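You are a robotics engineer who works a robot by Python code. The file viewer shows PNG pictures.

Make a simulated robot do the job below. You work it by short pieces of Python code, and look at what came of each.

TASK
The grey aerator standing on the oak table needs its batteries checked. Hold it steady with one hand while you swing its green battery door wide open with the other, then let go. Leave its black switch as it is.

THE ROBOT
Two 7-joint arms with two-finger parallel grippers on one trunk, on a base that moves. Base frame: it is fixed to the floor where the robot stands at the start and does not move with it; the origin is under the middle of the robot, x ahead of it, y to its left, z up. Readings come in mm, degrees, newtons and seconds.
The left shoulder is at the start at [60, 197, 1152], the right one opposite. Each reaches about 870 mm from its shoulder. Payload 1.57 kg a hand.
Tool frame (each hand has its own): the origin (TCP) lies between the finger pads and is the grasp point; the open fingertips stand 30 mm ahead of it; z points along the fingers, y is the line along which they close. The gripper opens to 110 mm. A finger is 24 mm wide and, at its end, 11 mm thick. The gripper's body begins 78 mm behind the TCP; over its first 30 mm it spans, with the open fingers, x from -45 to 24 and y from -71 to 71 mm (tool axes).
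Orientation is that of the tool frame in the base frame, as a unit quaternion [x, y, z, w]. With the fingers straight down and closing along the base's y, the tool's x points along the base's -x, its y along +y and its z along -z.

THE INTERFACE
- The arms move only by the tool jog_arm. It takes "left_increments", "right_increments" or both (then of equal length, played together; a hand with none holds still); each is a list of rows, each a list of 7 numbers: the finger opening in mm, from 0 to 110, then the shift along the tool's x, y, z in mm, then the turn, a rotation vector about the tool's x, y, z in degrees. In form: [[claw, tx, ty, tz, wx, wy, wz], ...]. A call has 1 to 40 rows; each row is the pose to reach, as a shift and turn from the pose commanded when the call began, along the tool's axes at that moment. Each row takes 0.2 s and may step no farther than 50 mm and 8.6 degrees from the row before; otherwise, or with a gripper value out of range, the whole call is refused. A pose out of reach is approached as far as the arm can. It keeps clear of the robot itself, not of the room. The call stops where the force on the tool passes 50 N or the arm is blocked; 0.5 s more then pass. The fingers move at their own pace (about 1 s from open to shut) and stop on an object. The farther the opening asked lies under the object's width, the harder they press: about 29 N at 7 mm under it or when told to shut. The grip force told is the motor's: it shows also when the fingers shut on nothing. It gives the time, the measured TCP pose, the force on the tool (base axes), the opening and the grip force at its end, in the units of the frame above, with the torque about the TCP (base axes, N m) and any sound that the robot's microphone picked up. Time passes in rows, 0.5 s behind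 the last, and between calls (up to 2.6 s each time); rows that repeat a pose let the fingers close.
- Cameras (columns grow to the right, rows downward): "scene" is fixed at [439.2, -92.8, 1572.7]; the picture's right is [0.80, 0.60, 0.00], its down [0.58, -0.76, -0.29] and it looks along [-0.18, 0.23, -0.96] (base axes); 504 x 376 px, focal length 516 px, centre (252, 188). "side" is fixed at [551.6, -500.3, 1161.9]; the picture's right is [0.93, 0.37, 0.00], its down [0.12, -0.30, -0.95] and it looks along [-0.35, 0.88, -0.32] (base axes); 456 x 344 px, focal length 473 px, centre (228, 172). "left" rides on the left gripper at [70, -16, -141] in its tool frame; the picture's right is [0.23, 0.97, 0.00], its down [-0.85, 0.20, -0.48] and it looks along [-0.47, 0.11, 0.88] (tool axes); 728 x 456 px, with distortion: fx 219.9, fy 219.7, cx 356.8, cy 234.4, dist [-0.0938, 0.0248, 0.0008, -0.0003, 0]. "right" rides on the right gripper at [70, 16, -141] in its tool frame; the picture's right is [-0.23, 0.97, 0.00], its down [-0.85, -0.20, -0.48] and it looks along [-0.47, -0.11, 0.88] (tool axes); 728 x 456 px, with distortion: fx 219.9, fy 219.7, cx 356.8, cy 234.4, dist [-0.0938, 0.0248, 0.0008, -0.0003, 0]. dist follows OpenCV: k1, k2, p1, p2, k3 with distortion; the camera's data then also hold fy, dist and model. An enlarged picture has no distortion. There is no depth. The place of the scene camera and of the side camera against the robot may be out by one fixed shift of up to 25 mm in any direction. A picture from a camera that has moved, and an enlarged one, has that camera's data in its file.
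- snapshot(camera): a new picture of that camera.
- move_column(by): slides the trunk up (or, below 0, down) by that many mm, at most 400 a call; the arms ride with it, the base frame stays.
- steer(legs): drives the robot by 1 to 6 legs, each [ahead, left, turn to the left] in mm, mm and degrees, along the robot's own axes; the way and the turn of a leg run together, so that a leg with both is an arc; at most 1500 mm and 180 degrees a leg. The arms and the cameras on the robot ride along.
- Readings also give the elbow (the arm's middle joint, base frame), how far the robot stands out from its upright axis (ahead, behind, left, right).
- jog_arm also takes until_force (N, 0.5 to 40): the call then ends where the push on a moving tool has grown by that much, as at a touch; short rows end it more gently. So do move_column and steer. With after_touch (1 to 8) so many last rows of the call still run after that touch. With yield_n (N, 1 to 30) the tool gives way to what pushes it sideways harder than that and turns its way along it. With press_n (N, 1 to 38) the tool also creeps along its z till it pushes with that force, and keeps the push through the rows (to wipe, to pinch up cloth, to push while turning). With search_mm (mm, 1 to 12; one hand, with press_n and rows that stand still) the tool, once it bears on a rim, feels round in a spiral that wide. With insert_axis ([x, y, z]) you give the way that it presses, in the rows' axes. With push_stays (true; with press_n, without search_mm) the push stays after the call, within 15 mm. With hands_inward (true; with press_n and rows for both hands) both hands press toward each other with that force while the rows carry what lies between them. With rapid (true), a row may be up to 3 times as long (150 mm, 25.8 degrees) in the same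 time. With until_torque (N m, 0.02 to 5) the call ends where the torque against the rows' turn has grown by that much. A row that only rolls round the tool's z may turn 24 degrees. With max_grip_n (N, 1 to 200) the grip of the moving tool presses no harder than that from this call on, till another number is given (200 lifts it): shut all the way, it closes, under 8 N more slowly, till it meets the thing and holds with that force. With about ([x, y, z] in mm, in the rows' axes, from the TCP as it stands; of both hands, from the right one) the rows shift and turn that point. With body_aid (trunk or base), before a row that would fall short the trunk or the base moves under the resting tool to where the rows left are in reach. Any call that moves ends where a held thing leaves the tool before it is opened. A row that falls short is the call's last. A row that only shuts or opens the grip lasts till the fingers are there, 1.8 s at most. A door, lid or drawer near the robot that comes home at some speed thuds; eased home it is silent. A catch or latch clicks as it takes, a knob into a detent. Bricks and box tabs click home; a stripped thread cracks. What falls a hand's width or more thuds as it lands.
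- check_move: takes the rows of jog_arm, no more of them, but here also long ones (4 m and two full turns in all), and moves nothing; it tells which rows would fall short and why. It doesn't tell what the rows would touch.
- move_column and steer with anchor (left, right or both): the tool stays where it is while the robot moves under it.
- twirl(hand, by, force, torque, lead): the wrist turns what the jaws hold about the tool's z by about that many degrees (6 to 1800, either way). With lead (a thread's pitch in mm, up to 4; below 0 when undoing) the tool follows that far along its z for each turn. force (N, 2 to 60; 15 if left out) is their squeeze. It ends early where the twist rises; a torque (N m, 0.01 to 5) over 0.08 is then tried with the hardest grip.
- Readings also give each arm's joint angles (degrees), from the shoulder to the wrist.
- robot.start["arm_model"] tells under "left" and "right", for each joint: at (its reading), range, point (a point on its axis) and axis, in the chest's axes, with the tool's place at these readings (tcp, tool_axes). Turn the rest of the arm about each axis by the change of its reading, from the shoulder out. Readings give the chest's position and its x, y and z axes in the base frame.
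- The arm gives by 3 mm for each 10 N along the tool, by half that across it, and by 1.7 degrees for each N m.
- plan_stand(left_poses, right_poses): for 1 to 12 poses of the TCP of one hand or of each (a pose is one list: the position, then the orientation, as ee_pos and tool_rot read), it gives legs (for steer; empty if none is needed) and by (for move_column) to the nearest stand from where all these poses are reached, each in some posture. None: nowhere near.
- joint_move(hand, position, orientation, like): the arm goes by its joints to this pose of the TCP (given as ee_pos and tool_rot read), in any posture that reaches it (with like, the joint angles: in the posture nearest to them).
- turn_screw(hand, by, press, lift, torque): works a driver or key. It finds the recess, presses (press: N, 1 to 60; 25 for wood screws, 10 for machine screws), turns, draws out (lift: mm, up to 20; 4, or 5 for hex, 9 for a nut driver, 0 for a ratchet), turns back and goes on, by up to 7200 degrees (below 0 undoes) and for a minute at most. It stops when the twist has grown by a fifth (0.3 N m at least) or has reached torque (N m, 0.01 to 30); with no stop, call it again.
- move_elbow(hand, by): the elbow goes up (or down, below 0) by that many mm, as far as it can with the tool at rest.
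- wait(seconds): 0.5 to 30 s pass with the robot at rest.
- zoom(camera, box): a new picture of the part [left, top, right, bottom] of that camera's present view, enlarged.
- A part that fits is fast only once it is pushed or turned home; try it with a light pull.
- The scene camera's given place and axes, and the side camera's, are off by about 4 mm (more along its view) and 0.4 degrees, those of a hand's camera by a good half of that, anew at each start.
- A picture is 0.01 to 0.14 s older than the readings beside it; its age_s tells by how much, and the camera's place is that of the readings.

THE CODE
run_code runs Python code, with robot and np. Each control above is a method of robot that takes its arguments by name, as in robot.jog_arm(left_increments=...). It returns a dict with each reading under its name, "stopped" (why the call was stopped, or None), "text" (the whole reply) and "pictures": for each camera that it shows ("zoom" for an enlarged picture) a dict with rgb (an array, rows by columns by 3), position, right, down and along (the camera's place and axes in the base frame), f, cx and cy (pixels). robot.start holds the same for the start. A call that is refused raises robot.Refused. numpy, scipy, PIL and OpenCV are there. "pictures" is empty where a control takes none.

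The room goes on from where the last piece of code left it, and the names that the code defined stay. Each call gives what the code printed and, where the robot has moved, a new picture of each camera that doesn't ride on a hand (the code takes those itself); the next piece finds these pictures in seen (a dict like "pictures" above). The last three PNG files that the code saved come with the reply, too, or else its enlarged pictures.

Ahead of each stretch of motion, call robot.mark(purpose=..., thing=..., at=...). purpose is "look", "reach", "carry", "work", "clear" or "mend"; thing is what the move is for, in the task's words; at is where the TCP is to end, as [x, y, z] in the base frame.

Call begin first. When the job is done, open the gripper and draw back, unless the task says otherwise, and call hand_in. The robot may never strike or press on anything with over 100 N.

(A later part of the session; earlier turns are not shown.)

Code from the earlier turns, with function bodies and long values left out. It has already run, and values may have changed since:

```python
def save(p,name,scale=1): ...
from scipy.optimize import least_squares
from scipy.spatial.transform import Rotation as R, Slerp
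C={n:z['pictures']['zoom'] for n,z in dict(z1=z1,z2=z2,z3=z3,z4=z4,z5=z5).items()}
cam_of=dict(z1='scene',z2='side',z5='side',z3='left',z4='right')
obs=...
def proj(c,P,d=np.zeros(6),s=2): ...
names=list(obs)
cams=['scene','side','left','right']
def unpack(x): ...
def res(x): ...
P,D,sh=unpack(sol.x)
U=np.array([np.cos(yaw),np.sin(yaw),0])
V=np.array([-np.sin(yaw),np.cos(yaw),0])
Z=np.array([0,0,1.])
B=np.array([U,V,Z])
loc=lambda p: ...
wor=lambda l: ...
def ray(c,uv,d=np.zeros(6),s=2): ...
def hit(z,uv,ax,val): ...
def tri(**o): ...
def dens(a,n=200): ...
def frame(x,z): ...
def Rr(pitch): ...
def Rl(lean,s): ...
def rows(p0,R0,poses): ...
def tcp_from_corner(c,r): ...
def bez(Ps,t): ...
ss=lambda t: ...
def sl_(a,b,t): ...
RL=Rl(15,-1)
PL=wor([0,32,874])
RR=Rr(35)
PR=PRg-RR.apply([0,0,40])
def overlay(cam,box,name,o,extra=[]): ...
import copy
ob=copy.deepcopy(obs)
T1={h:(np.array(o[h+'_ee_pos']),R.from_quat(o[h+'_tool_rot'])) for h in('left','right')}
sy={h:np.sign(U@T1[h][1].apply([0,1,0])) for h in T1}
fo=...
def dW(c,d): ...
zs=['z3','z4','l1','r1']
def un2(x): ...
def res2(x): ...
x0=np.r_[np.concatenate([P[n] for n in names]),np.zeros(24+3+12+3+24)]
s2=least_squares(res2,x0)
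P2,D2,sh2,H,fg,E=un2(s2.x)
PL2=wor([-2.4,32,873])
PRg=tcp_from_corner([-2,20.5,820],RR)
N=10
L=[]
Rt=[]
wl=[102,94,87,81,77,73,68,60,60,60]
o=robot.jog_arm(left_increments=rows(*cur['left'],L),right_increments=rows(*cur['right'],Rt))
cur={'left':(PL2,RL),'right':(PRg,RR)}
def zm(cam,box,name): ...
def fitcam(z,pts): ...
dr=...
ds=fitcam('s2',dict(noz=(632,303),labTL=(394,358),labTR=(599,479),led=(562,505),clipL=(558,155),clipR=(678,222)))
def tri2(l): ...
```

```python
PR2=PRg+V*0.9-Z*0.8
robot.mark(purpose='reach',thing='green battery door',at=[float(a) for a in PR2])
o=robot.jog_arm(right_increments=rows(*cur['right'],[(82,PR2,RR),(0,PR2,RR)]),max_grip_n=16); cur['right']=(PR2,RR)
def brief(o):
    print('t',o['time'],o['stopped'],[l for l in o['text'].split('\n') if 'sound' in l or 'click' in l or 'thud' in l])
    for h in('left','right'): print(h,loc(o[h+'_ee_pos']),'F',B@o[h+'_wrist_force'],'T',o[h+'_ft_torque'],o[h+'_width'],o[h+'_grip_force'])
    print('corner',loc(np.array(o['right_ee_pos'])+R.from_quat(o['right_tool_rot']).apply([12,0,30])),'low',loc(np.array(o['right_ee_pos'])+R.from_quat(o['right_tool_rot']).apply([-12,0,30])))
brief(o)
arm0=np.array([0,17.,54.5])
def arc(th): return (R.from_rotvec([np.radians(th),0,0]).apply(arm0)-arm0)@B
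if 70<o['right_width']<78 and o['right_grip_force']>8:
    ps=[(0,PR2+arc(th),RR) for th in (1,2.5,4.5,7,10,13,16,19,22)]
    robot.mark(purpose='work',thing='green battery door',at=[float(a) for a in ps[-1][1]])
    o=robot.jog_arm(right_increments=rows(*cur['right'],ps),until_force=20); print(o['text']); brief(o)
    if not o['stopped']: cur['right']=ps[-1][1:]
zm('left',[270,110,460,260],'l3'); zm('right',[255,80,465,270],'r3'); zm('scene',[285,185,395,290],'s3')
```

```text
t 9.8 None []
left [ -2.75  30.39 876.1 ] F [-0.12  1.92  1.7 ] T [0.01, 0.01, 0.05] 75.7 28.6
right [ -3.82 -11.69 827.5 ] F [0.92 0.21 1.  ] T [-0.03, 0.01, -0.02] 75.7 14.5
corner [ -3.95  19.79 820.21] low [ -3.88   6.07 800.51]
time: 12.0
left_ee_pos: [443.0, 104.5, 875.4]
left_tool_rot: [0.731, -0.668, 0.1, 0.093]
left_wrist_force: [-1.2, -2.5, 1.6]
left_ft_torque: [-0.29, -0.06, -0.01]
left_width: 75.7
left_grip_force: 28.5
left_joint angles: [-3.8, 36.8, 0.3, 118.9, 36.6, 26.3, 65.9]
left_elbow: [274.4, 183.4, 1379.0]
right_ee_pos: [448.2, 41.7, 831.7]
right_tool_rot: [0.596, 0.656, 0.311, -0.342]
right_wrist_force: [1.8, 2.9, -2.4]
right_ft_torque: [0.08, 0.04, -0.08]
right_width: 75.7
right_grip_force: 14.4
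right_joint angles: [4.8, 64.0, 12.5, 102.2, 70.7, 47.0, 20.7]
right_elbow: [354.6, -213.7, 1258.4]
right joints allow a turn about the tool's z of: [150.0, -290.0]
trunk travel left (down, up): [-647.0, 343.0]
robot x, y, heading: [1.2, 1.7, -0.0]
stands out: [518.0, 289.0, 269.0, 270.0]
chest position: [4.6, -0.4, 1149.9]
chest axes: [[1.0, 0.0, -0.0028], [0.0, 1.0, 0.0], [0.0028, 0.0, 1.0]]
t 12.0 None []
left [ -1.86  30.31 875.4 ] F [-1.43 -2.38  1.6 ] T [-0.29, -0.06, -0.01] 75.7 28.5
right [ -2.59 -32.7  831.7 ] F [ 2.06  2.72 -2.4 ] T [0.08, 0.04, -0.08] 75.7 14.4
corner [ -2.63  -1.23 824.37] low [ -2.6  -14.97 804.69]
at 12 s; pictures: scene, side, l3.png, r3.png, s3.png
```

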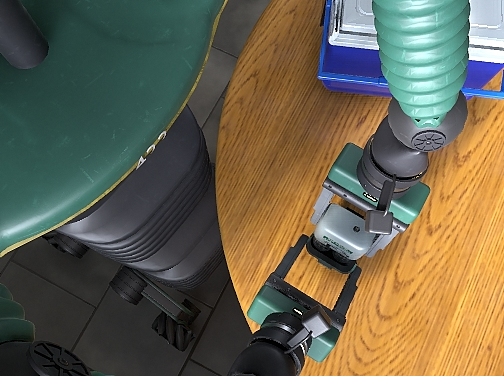

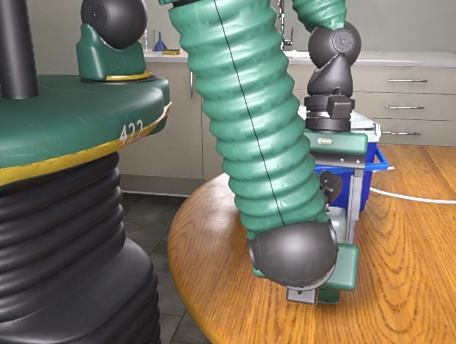

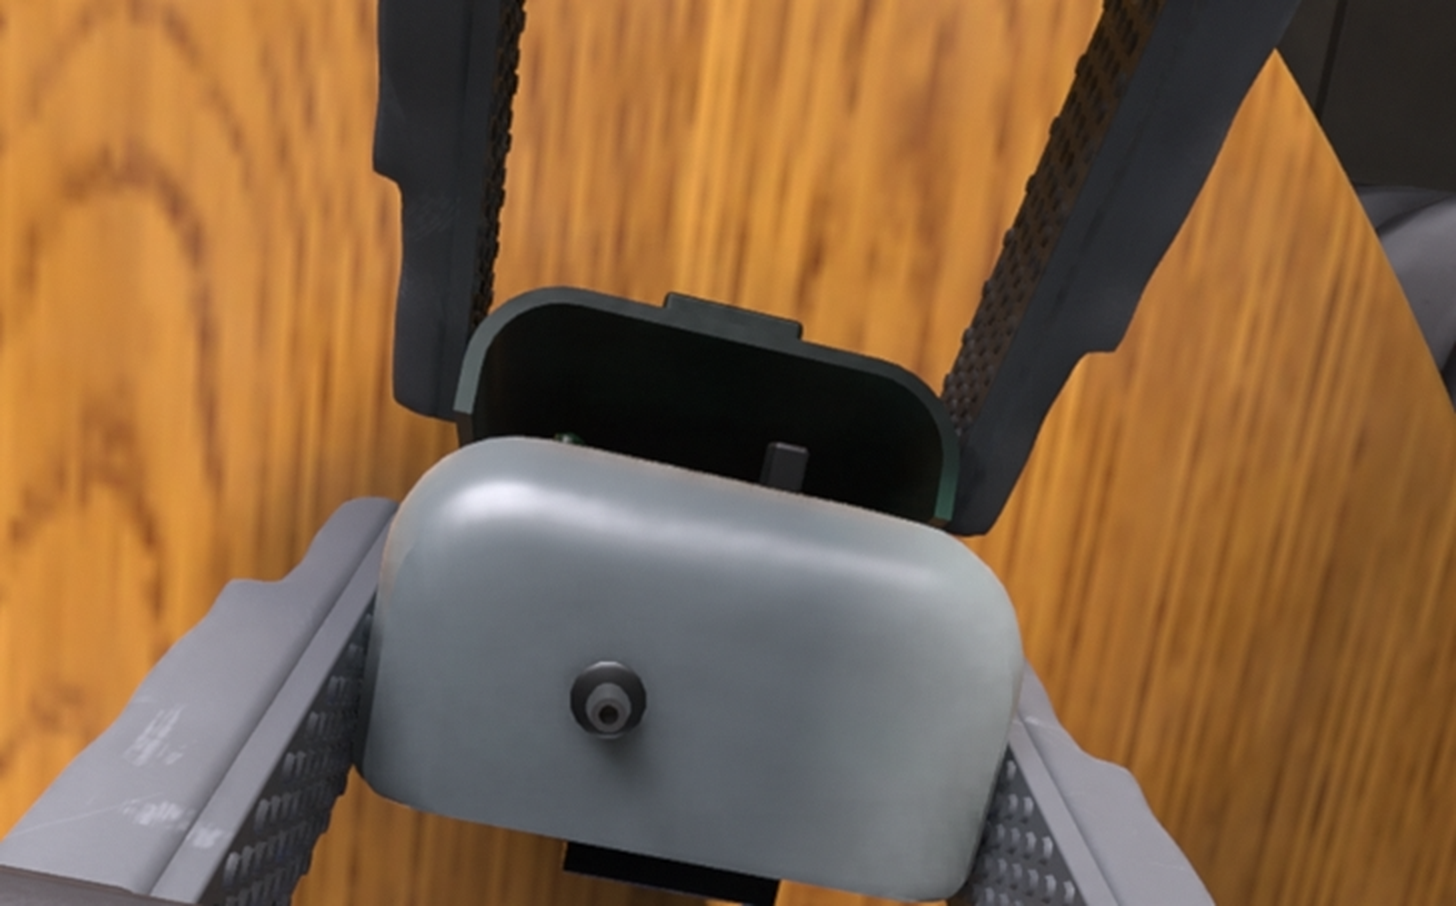

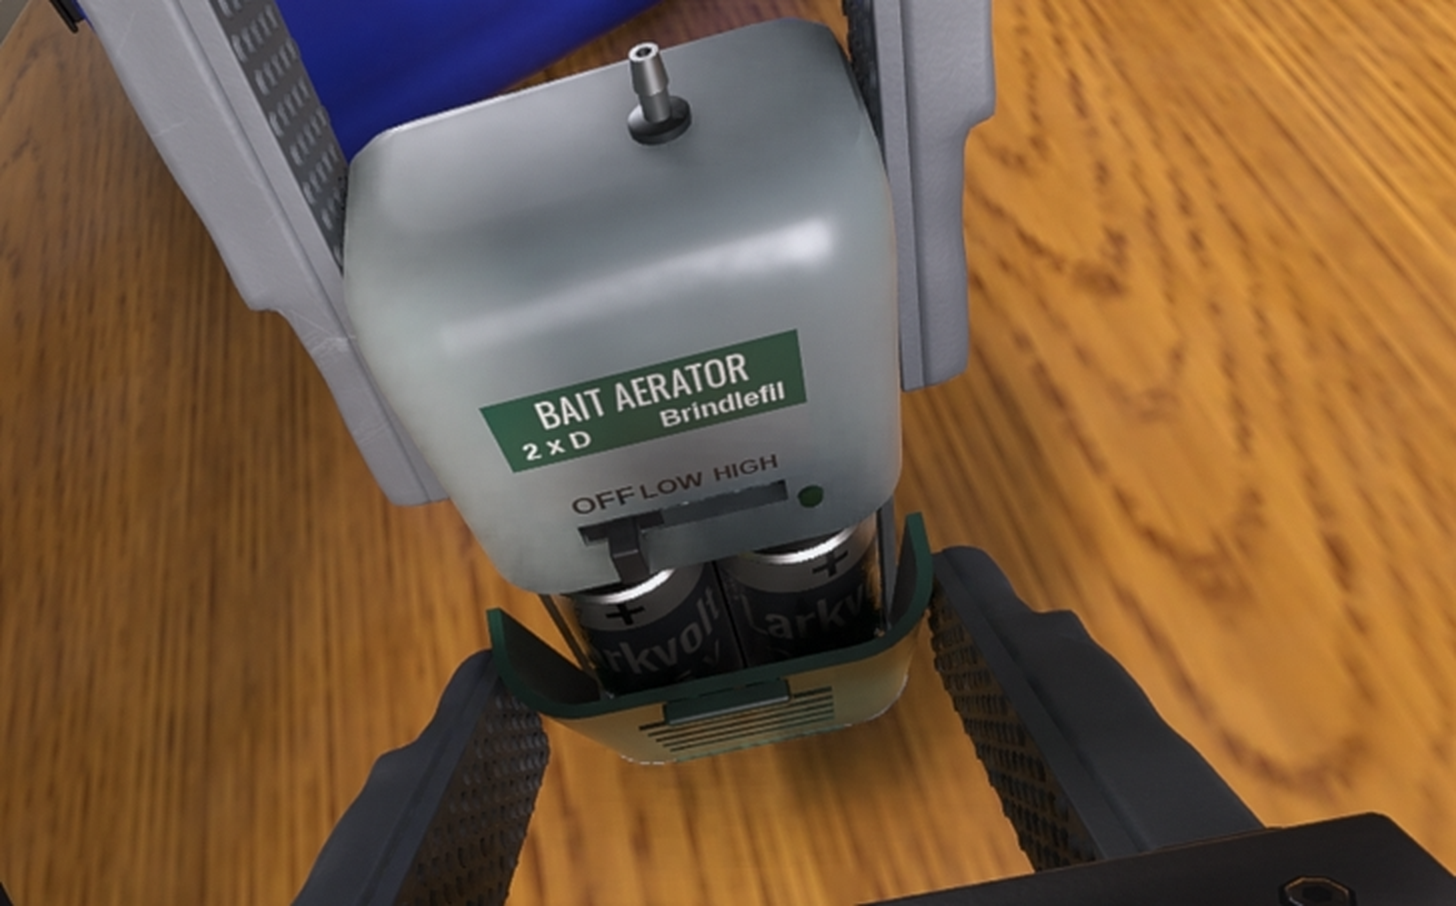

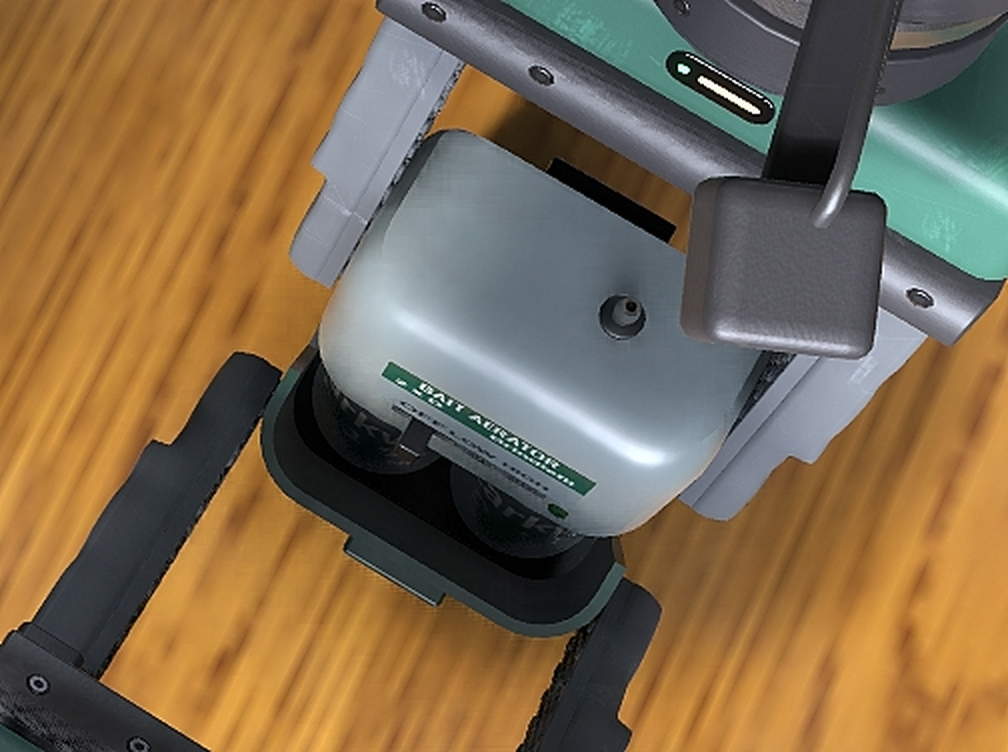

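```python
piv_t=RR.inv().apply(RR.apply([12,0,30])-3.3*V-0.3*Z)
piv0=PR2+RR.apply(piv_t)
ths=list(np.linspace(26,78,14))+[81,83,84.5,85.5]
ps=[]
for th in ths:
    r=Rr(35+10*ss((th-22)/63.5)); ps.append((0,piv0+arc(th)-r.apply(piv_t),r))
robot.mark(purpose='work',thing='green battery door',at=[float(a) for a in ps[-1][1]])
o=robot.jog_arm(right_increments=rows(*cur['right'],ps),until_force=9); print(o['text']); brief(o)
if not o['stopped']: cur['right']=ps[-1][1:]
zm('left',[270,90,460,240],'l4'); zm('right',[255,60,465,270],'r4'); zm('scene',[275,195,385,300],'s4')
```

```text
time: 15.9
left_ee_pos: [442.9, 104.3, 875.3]
left_tool_rot: [0.731, -0.669, 0.099, 0.09]
left_wrist_force: [-0.3, -1.4, 0.7]
left_ft_torque: [-0.12, -0.01, -0.11]
left_width: 75.7
left_grip_force: 28.7
left_joint angles: [-4.3, 36.9, 0.0, 118.7, 36.2, 26.3, 66.3]
left_elbow: [270.8, 180.2, 1383.1]
right_ee_pos: [451.9, -5.2, 800.7]
right_tool_rot: [0.62, 0.682, 0.26, -0.287]
right_wrist_force: [0.7, 2.4, 1.2]
right_ft_torque: [0.18, 0.04, -0.01]
right_width: 75.7
right_grip_force: 14.6
right_joint angles: [3.6, 63.3, 7.6, 102.1, 66.9, 42.6, 22.9]
right_elbow: [351.9, -209.6, 1260.9]
right joints allow a turn about the tool's z of: [150.0, -290.0]
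trunk travel left (down, up): [-647.0, 343.0]
robot x, y, heading: [1.2, 1.7, -0.0]
stands out: [520.0, 289.0, 269.0, 269.0]
chest position: [4.2, -0.8, 1150.0]
chest axes: [[1.0, 0.0, -0.0024], [0.0, 1.0, 0.0004], [0.0024, -0.0004, 1.0]]
t 15.9 None []
left [ -1.97  30.12 875.3 ] F [-0.43 -1.37  0.7 ] T [-0.12, -0.01, -0.11] 75.7 28.7
right [ -3.32 -79.74 800.7 ] F [0.92 2.32 1.2 ] T [0.18, 0.04, -0.01] 75.7 14.6
corner [ -3.38 -49.92 788.27] low [ -3.37 -66.71 771.13]
at 16 s; pictures: scene, side, l4.png, r4.png, s4.png
```

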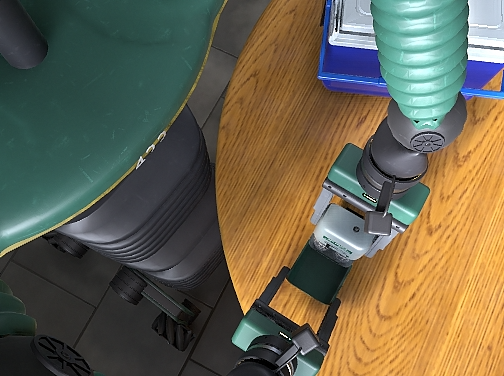

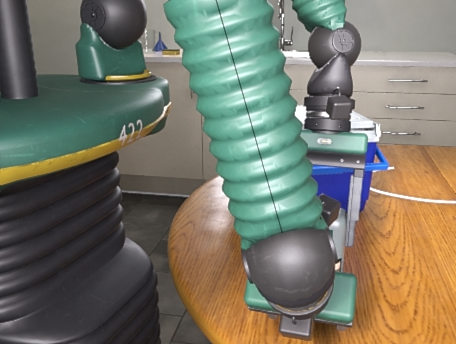

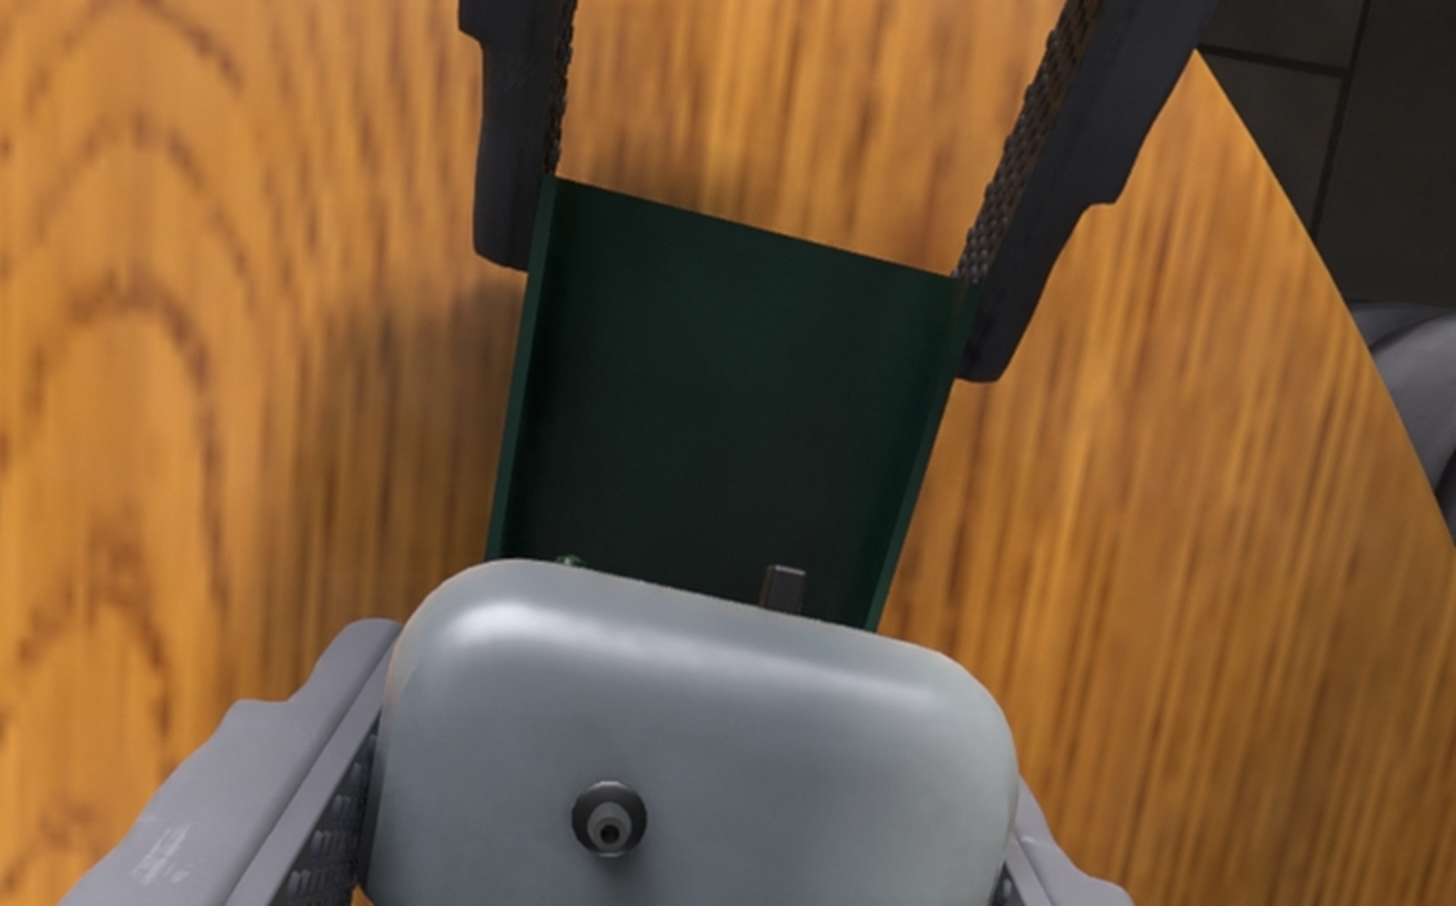

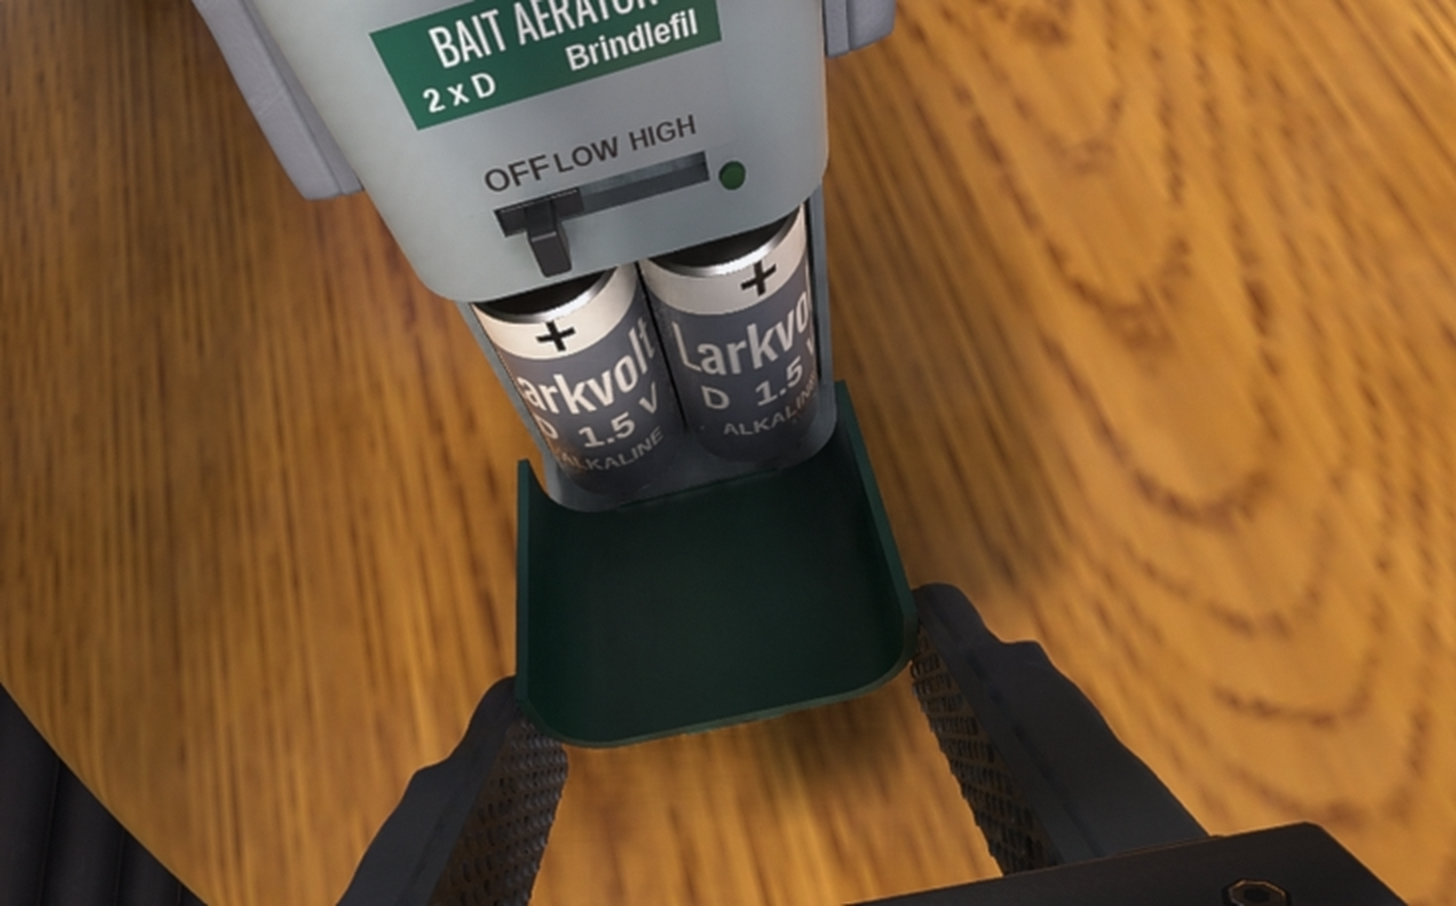

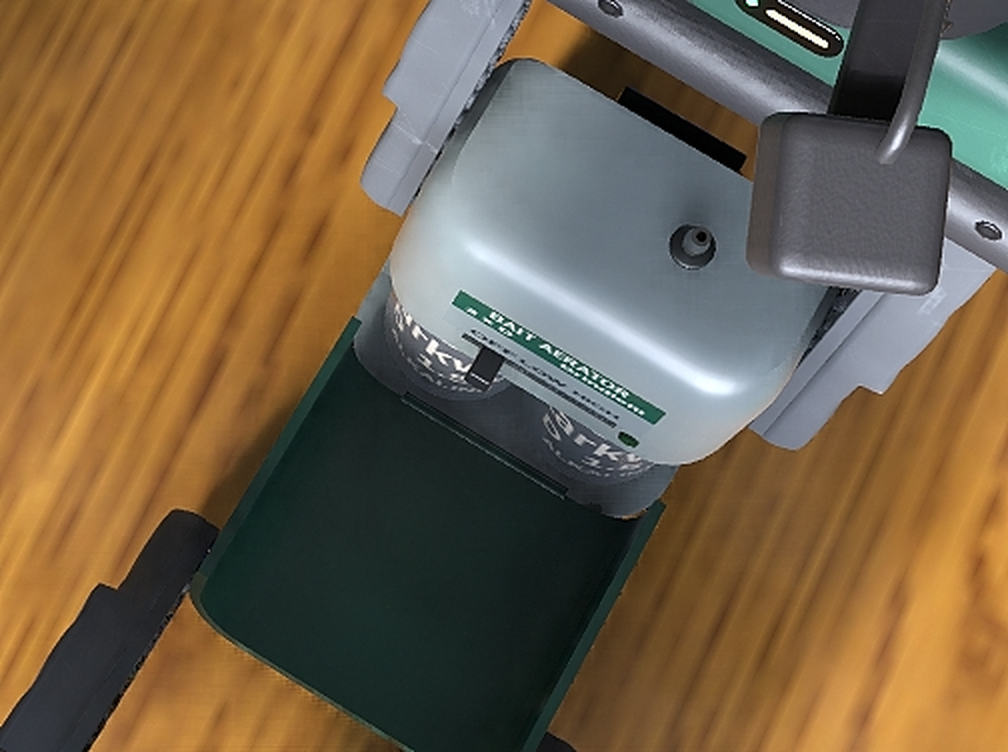

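```python
def dfull(z):
    d=dW(C[z],D2[cam_of[z]])
    if cam_of[z] in('scene','side'): d[:3]+=sh2
    return d
t3=lambda **k: loc(tri2([(z,uv,dfull(z)) for z,uv in k.items()]))
a0=t3(r4=(518,463),s4=(352,316)); a1=t3(r4=(514,703),s4=(195,573),l4=(979,285))
b0=t3(r4=(846,381),s4=(666,507)); b1=t3(r4=(917,610),l4=(542,174))
for p,q in((a0,a1),(b0,b1)): d=q-p; print(p,q,np.linalg.norm(d),np.degrees(np.arctan2(-d[1],d[2])))
```

```text
[-40.58   4.73 783.81] [-40.87 -61.92 800.34] 68.66523848855948 76.06488131829576
[ 35.86   3.53 785.34] [ 35.96 -61.36 801.75] 66.93641591733781 75.80416211210479
at 16 s; pictures: none, as the robot has not moved
```

```python
pa=np.array(o['right_ee_pos']); ra=R.from_quat(o['right_tool_rot'])
piv_t=ra.inv().apply(wor([-3.3,-57,793])-pa); piv0=cur['right'][0]+cur['right'][1].apply(piv_t)
arm0=np.array([0,-56.,28.]); ps=[]
for i in range(1,7):
    s=ss(i/6); r=Rr(45+12*s); ps.append((0,piv0+arc(9*s)-r.apply(piv_t),r))
robot.mark(purpose='work',thing='green battery door',at=[float(a) for a in ps[-1][1]])
o=robot.jog_arm(right_increments=rows(*cur['right'],ps),until_force=6); brief(o)
if not o['stopped']: cur['right']=ps[-1][1:]
zm('left',[270,90,460,240],'l5'); zm('right',[255,60,465,270],'r5'); zm('scene',[270,205,380,310],'s5')
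```

```text
t 17.4 None []
left [ -2.03  30.63 875.3 ] F [-1.54 -1.46  1.1 ] T [-0.11, -0.03, -0.08] 75.7 29.4
right [ -2.27 -81.45 794.7 ] F [1.18 1.9  0.5 ] T [0.14, 0.04, 0.02] 75.9 14.6
corner [ -2.22 -54.94 776.22] low [ -2.28 -75.   763.04]
at 17 s; pictures: scene, side, l5.png, r5.png, s5.png
```

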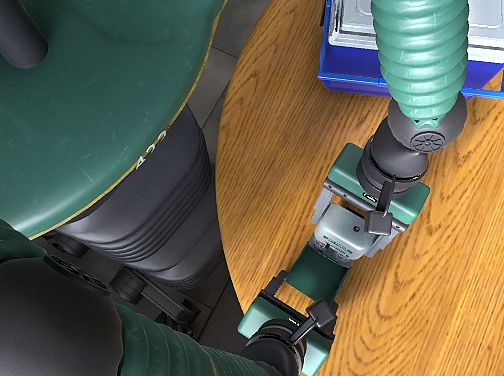

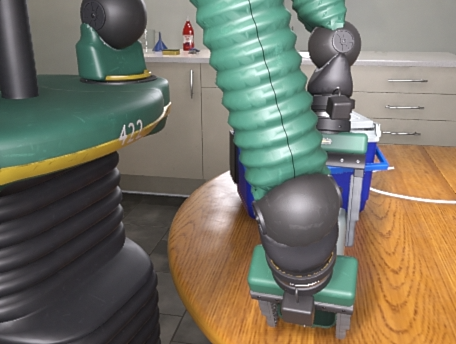

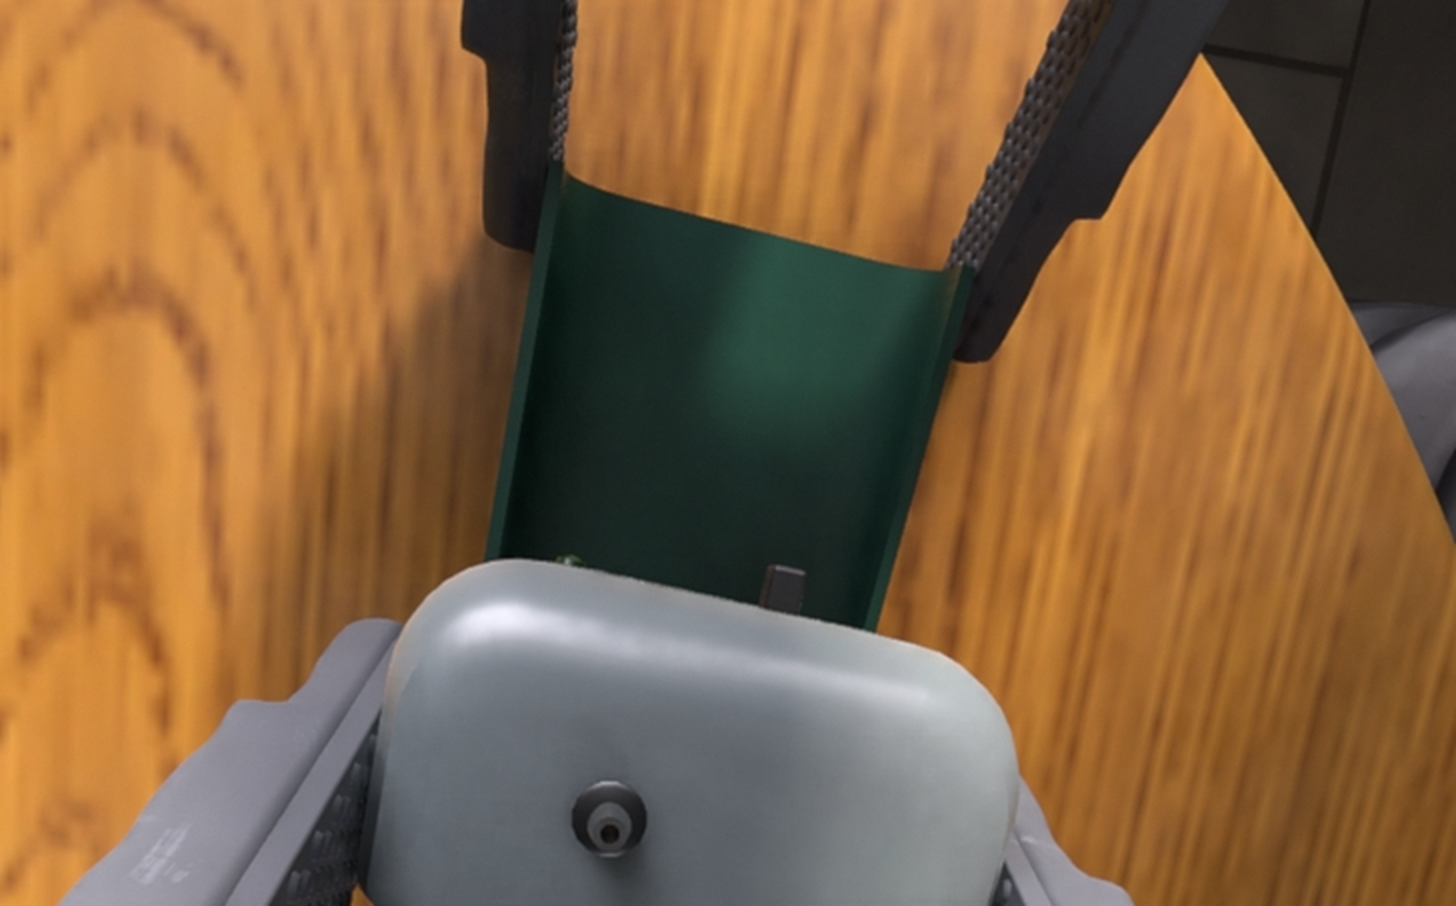

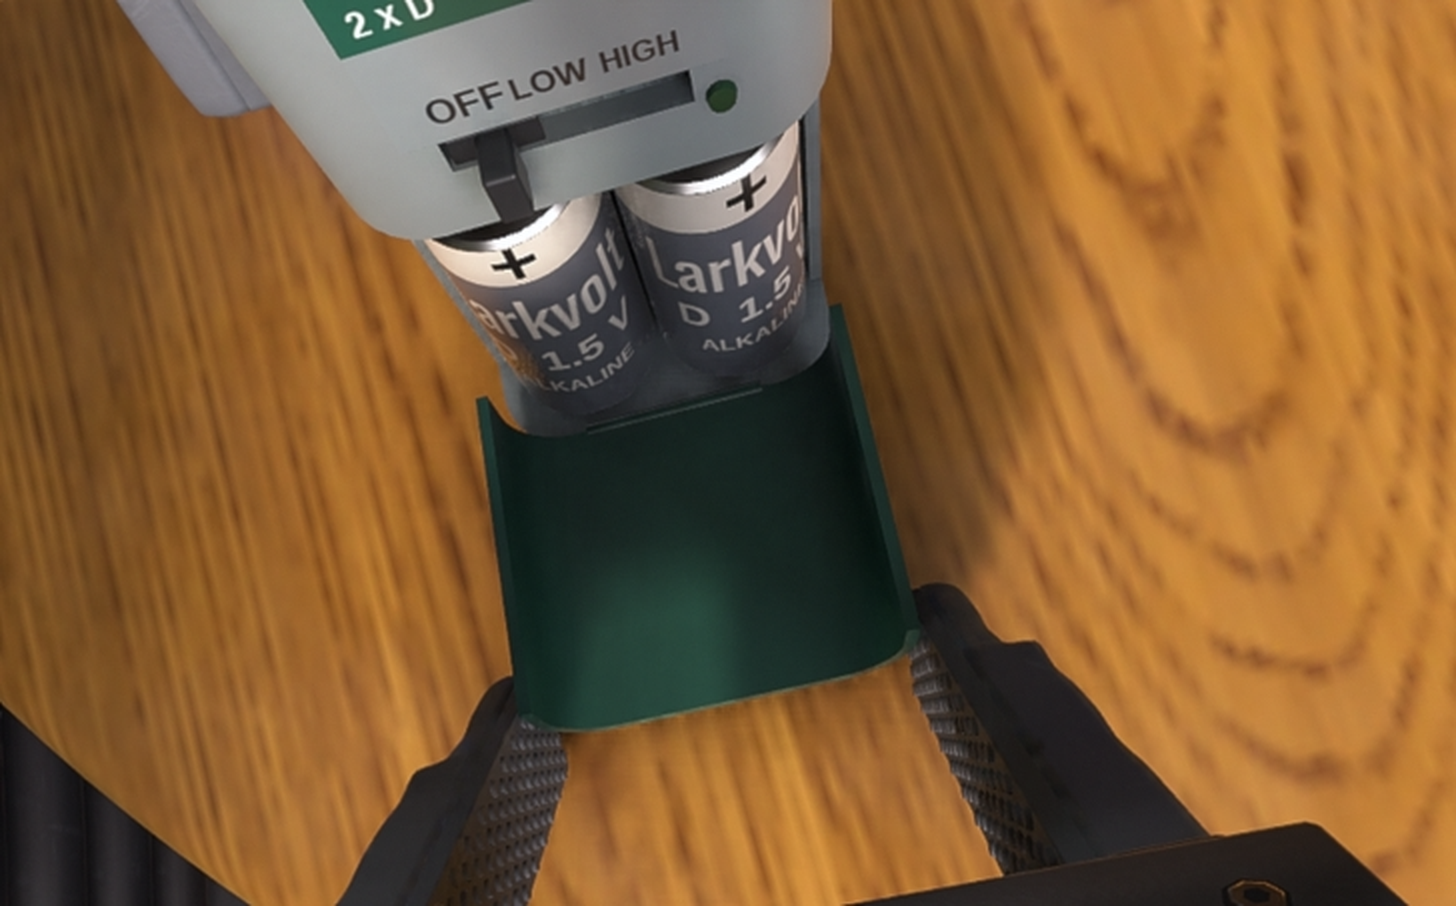

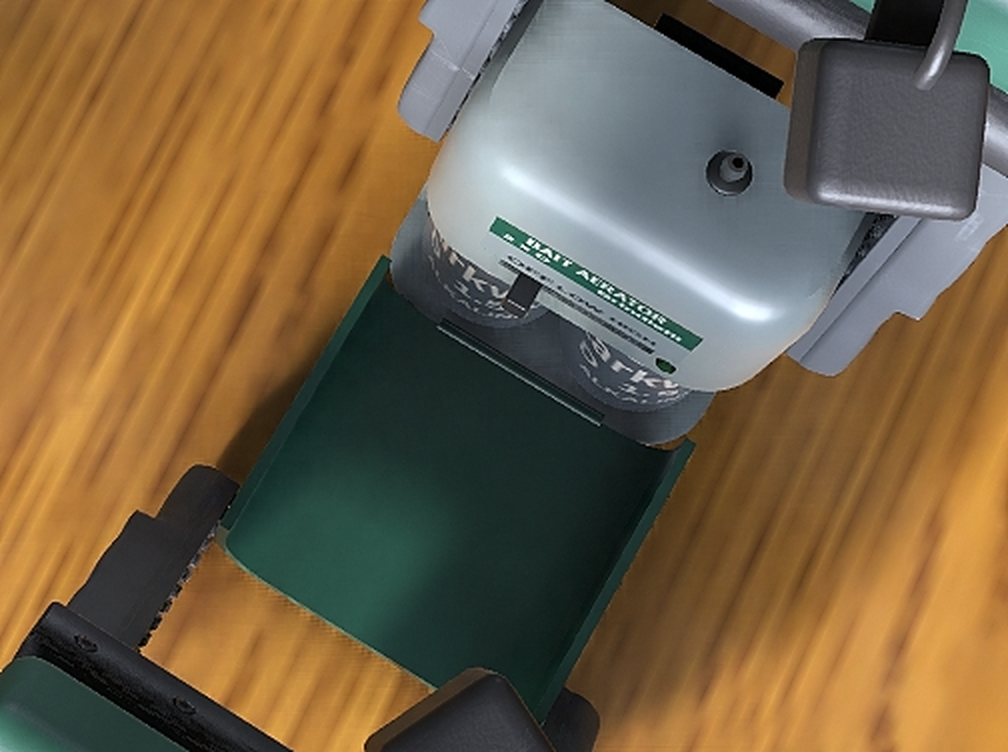

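```python
a0=t3(r5=(476,400),s5=(382,255)); a1=t3(r5=(517,716),s5=(220,524),l5=(974,268)); d=a1-a0
ang=np.degrees(np.arctan2(-d[1],d[2])); print(a0,a1,ang)
if ang>82:
    p0,r0=cur['right']; p1=p0-r0.apply([0,0,110])+Z*30
    ps=[(86,p0,r0),(98,p0,r0)]+[(104,p0+(p1-p0)*ss(i/9),r0) for i in range(1,10)]
    robot.mark(purpose='clear',thing='green battery door',at=[float(a) for a in p1])
    o=robot.jog_arm(right_increments=rows(p0,r0,ps)); brief(o); cur['right']=(p1,r0)
    zm('left',[270,90,460,240],'l6'); zm('right',[255,100,465,270],'r6')
```

```text
[-40.71   1.2  787.04] [-41.12 -66.25 794.23] 83.91353110020611
t 20.4 None []
left [ -2.28  31.15 875.3 ] F [1.25 0.48 1.5 ] T [0.01, -0.08, -0.01] 75.7 28.5
right [  -4.09 -141.04  917.  ] F [-0.4   0.04  0.8 ] T [0.0, 0.0, -0.02] 103.5 0.0
corner [  -4.   -114.7   898.29] low [  -4.01 -134.87  885.28]
at 20 s; pictures: scene, side, l6.png, r6.png
```

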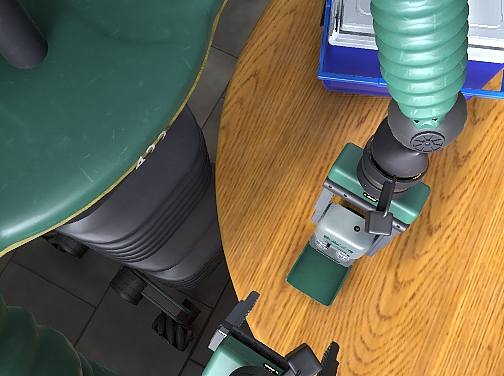

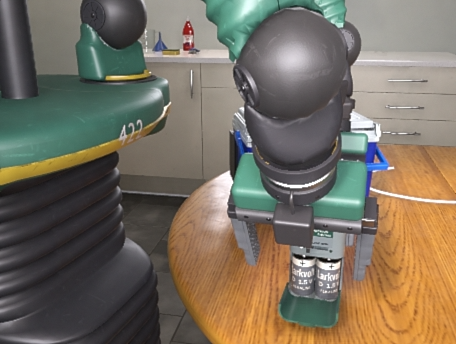

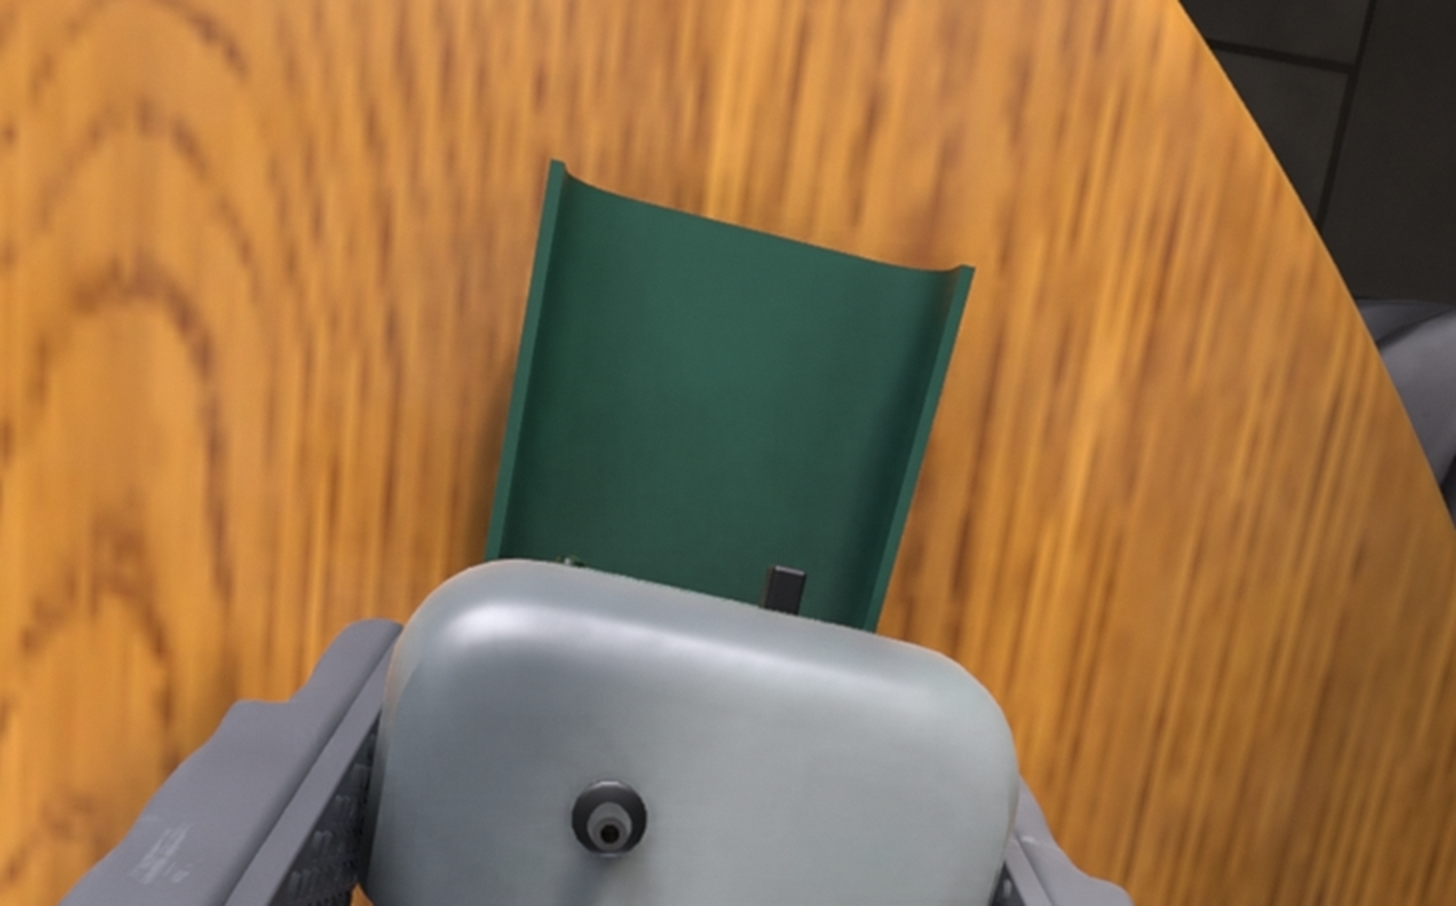

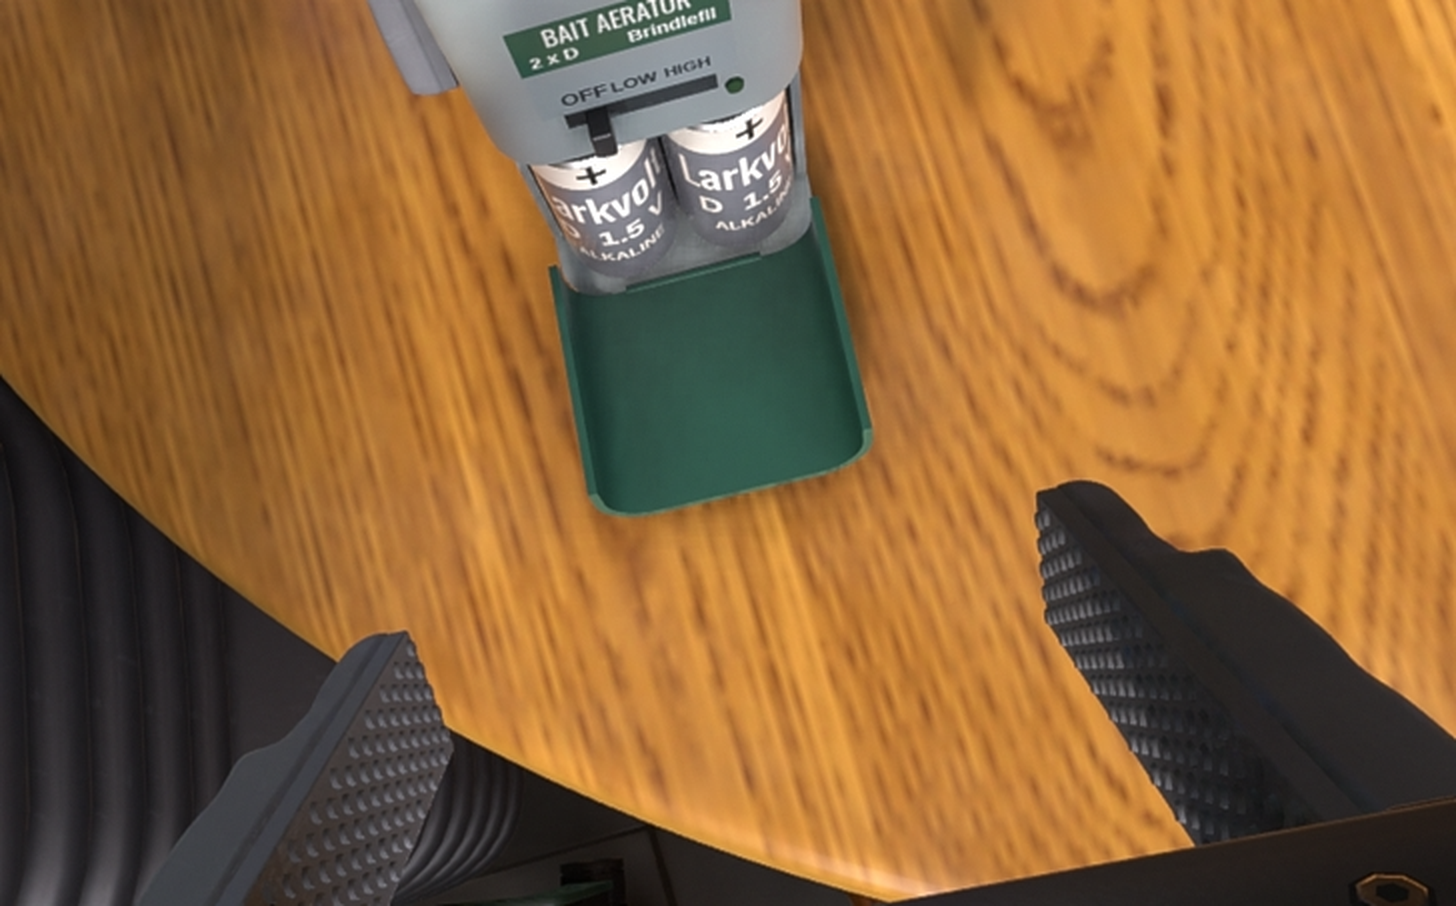

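```python
p0,r0=cur['left']; p1=p0-r0.apply([0,0,170])
ps=[(80,p0,r0),(92,p0,r0),(104,p0,r0)]+[(110,p0+(p1-p0)*ss(i/10),r0) for i in range(1,11)]
robot.mark(purpose='clear',thing='grey aerator',at=[float(a) for a in p1])
o=robot.jog_arm(left_increments=rows(p0,r0,ps)); brief(o); cur['left']=(p1,r0)
zm('side',[255,215,375,340],'d7'); zm('right',[255,50,465,220],'r7'); zm('scene',[275,190,395,312],'s7')
```

```text
t 24.2 None []
left [  -3.03   75.32 1040.3 ] F [ 0.4  -0.04  0.2 ] T [-0.04, 0.02, 0.01] 109.6 0.1
right [  -3.85 -140.56  916.5 ] F [-0.45 -0.46 -0.7 ] T [0.03, -0.03, 0.01] 103.5 0.0
corner [  -3.7  -114.22  897.79] low [  -3.78 -134.39  884.78]
at 24 s; pictures: scene, side, d7.png, r7.png, s7.png
```

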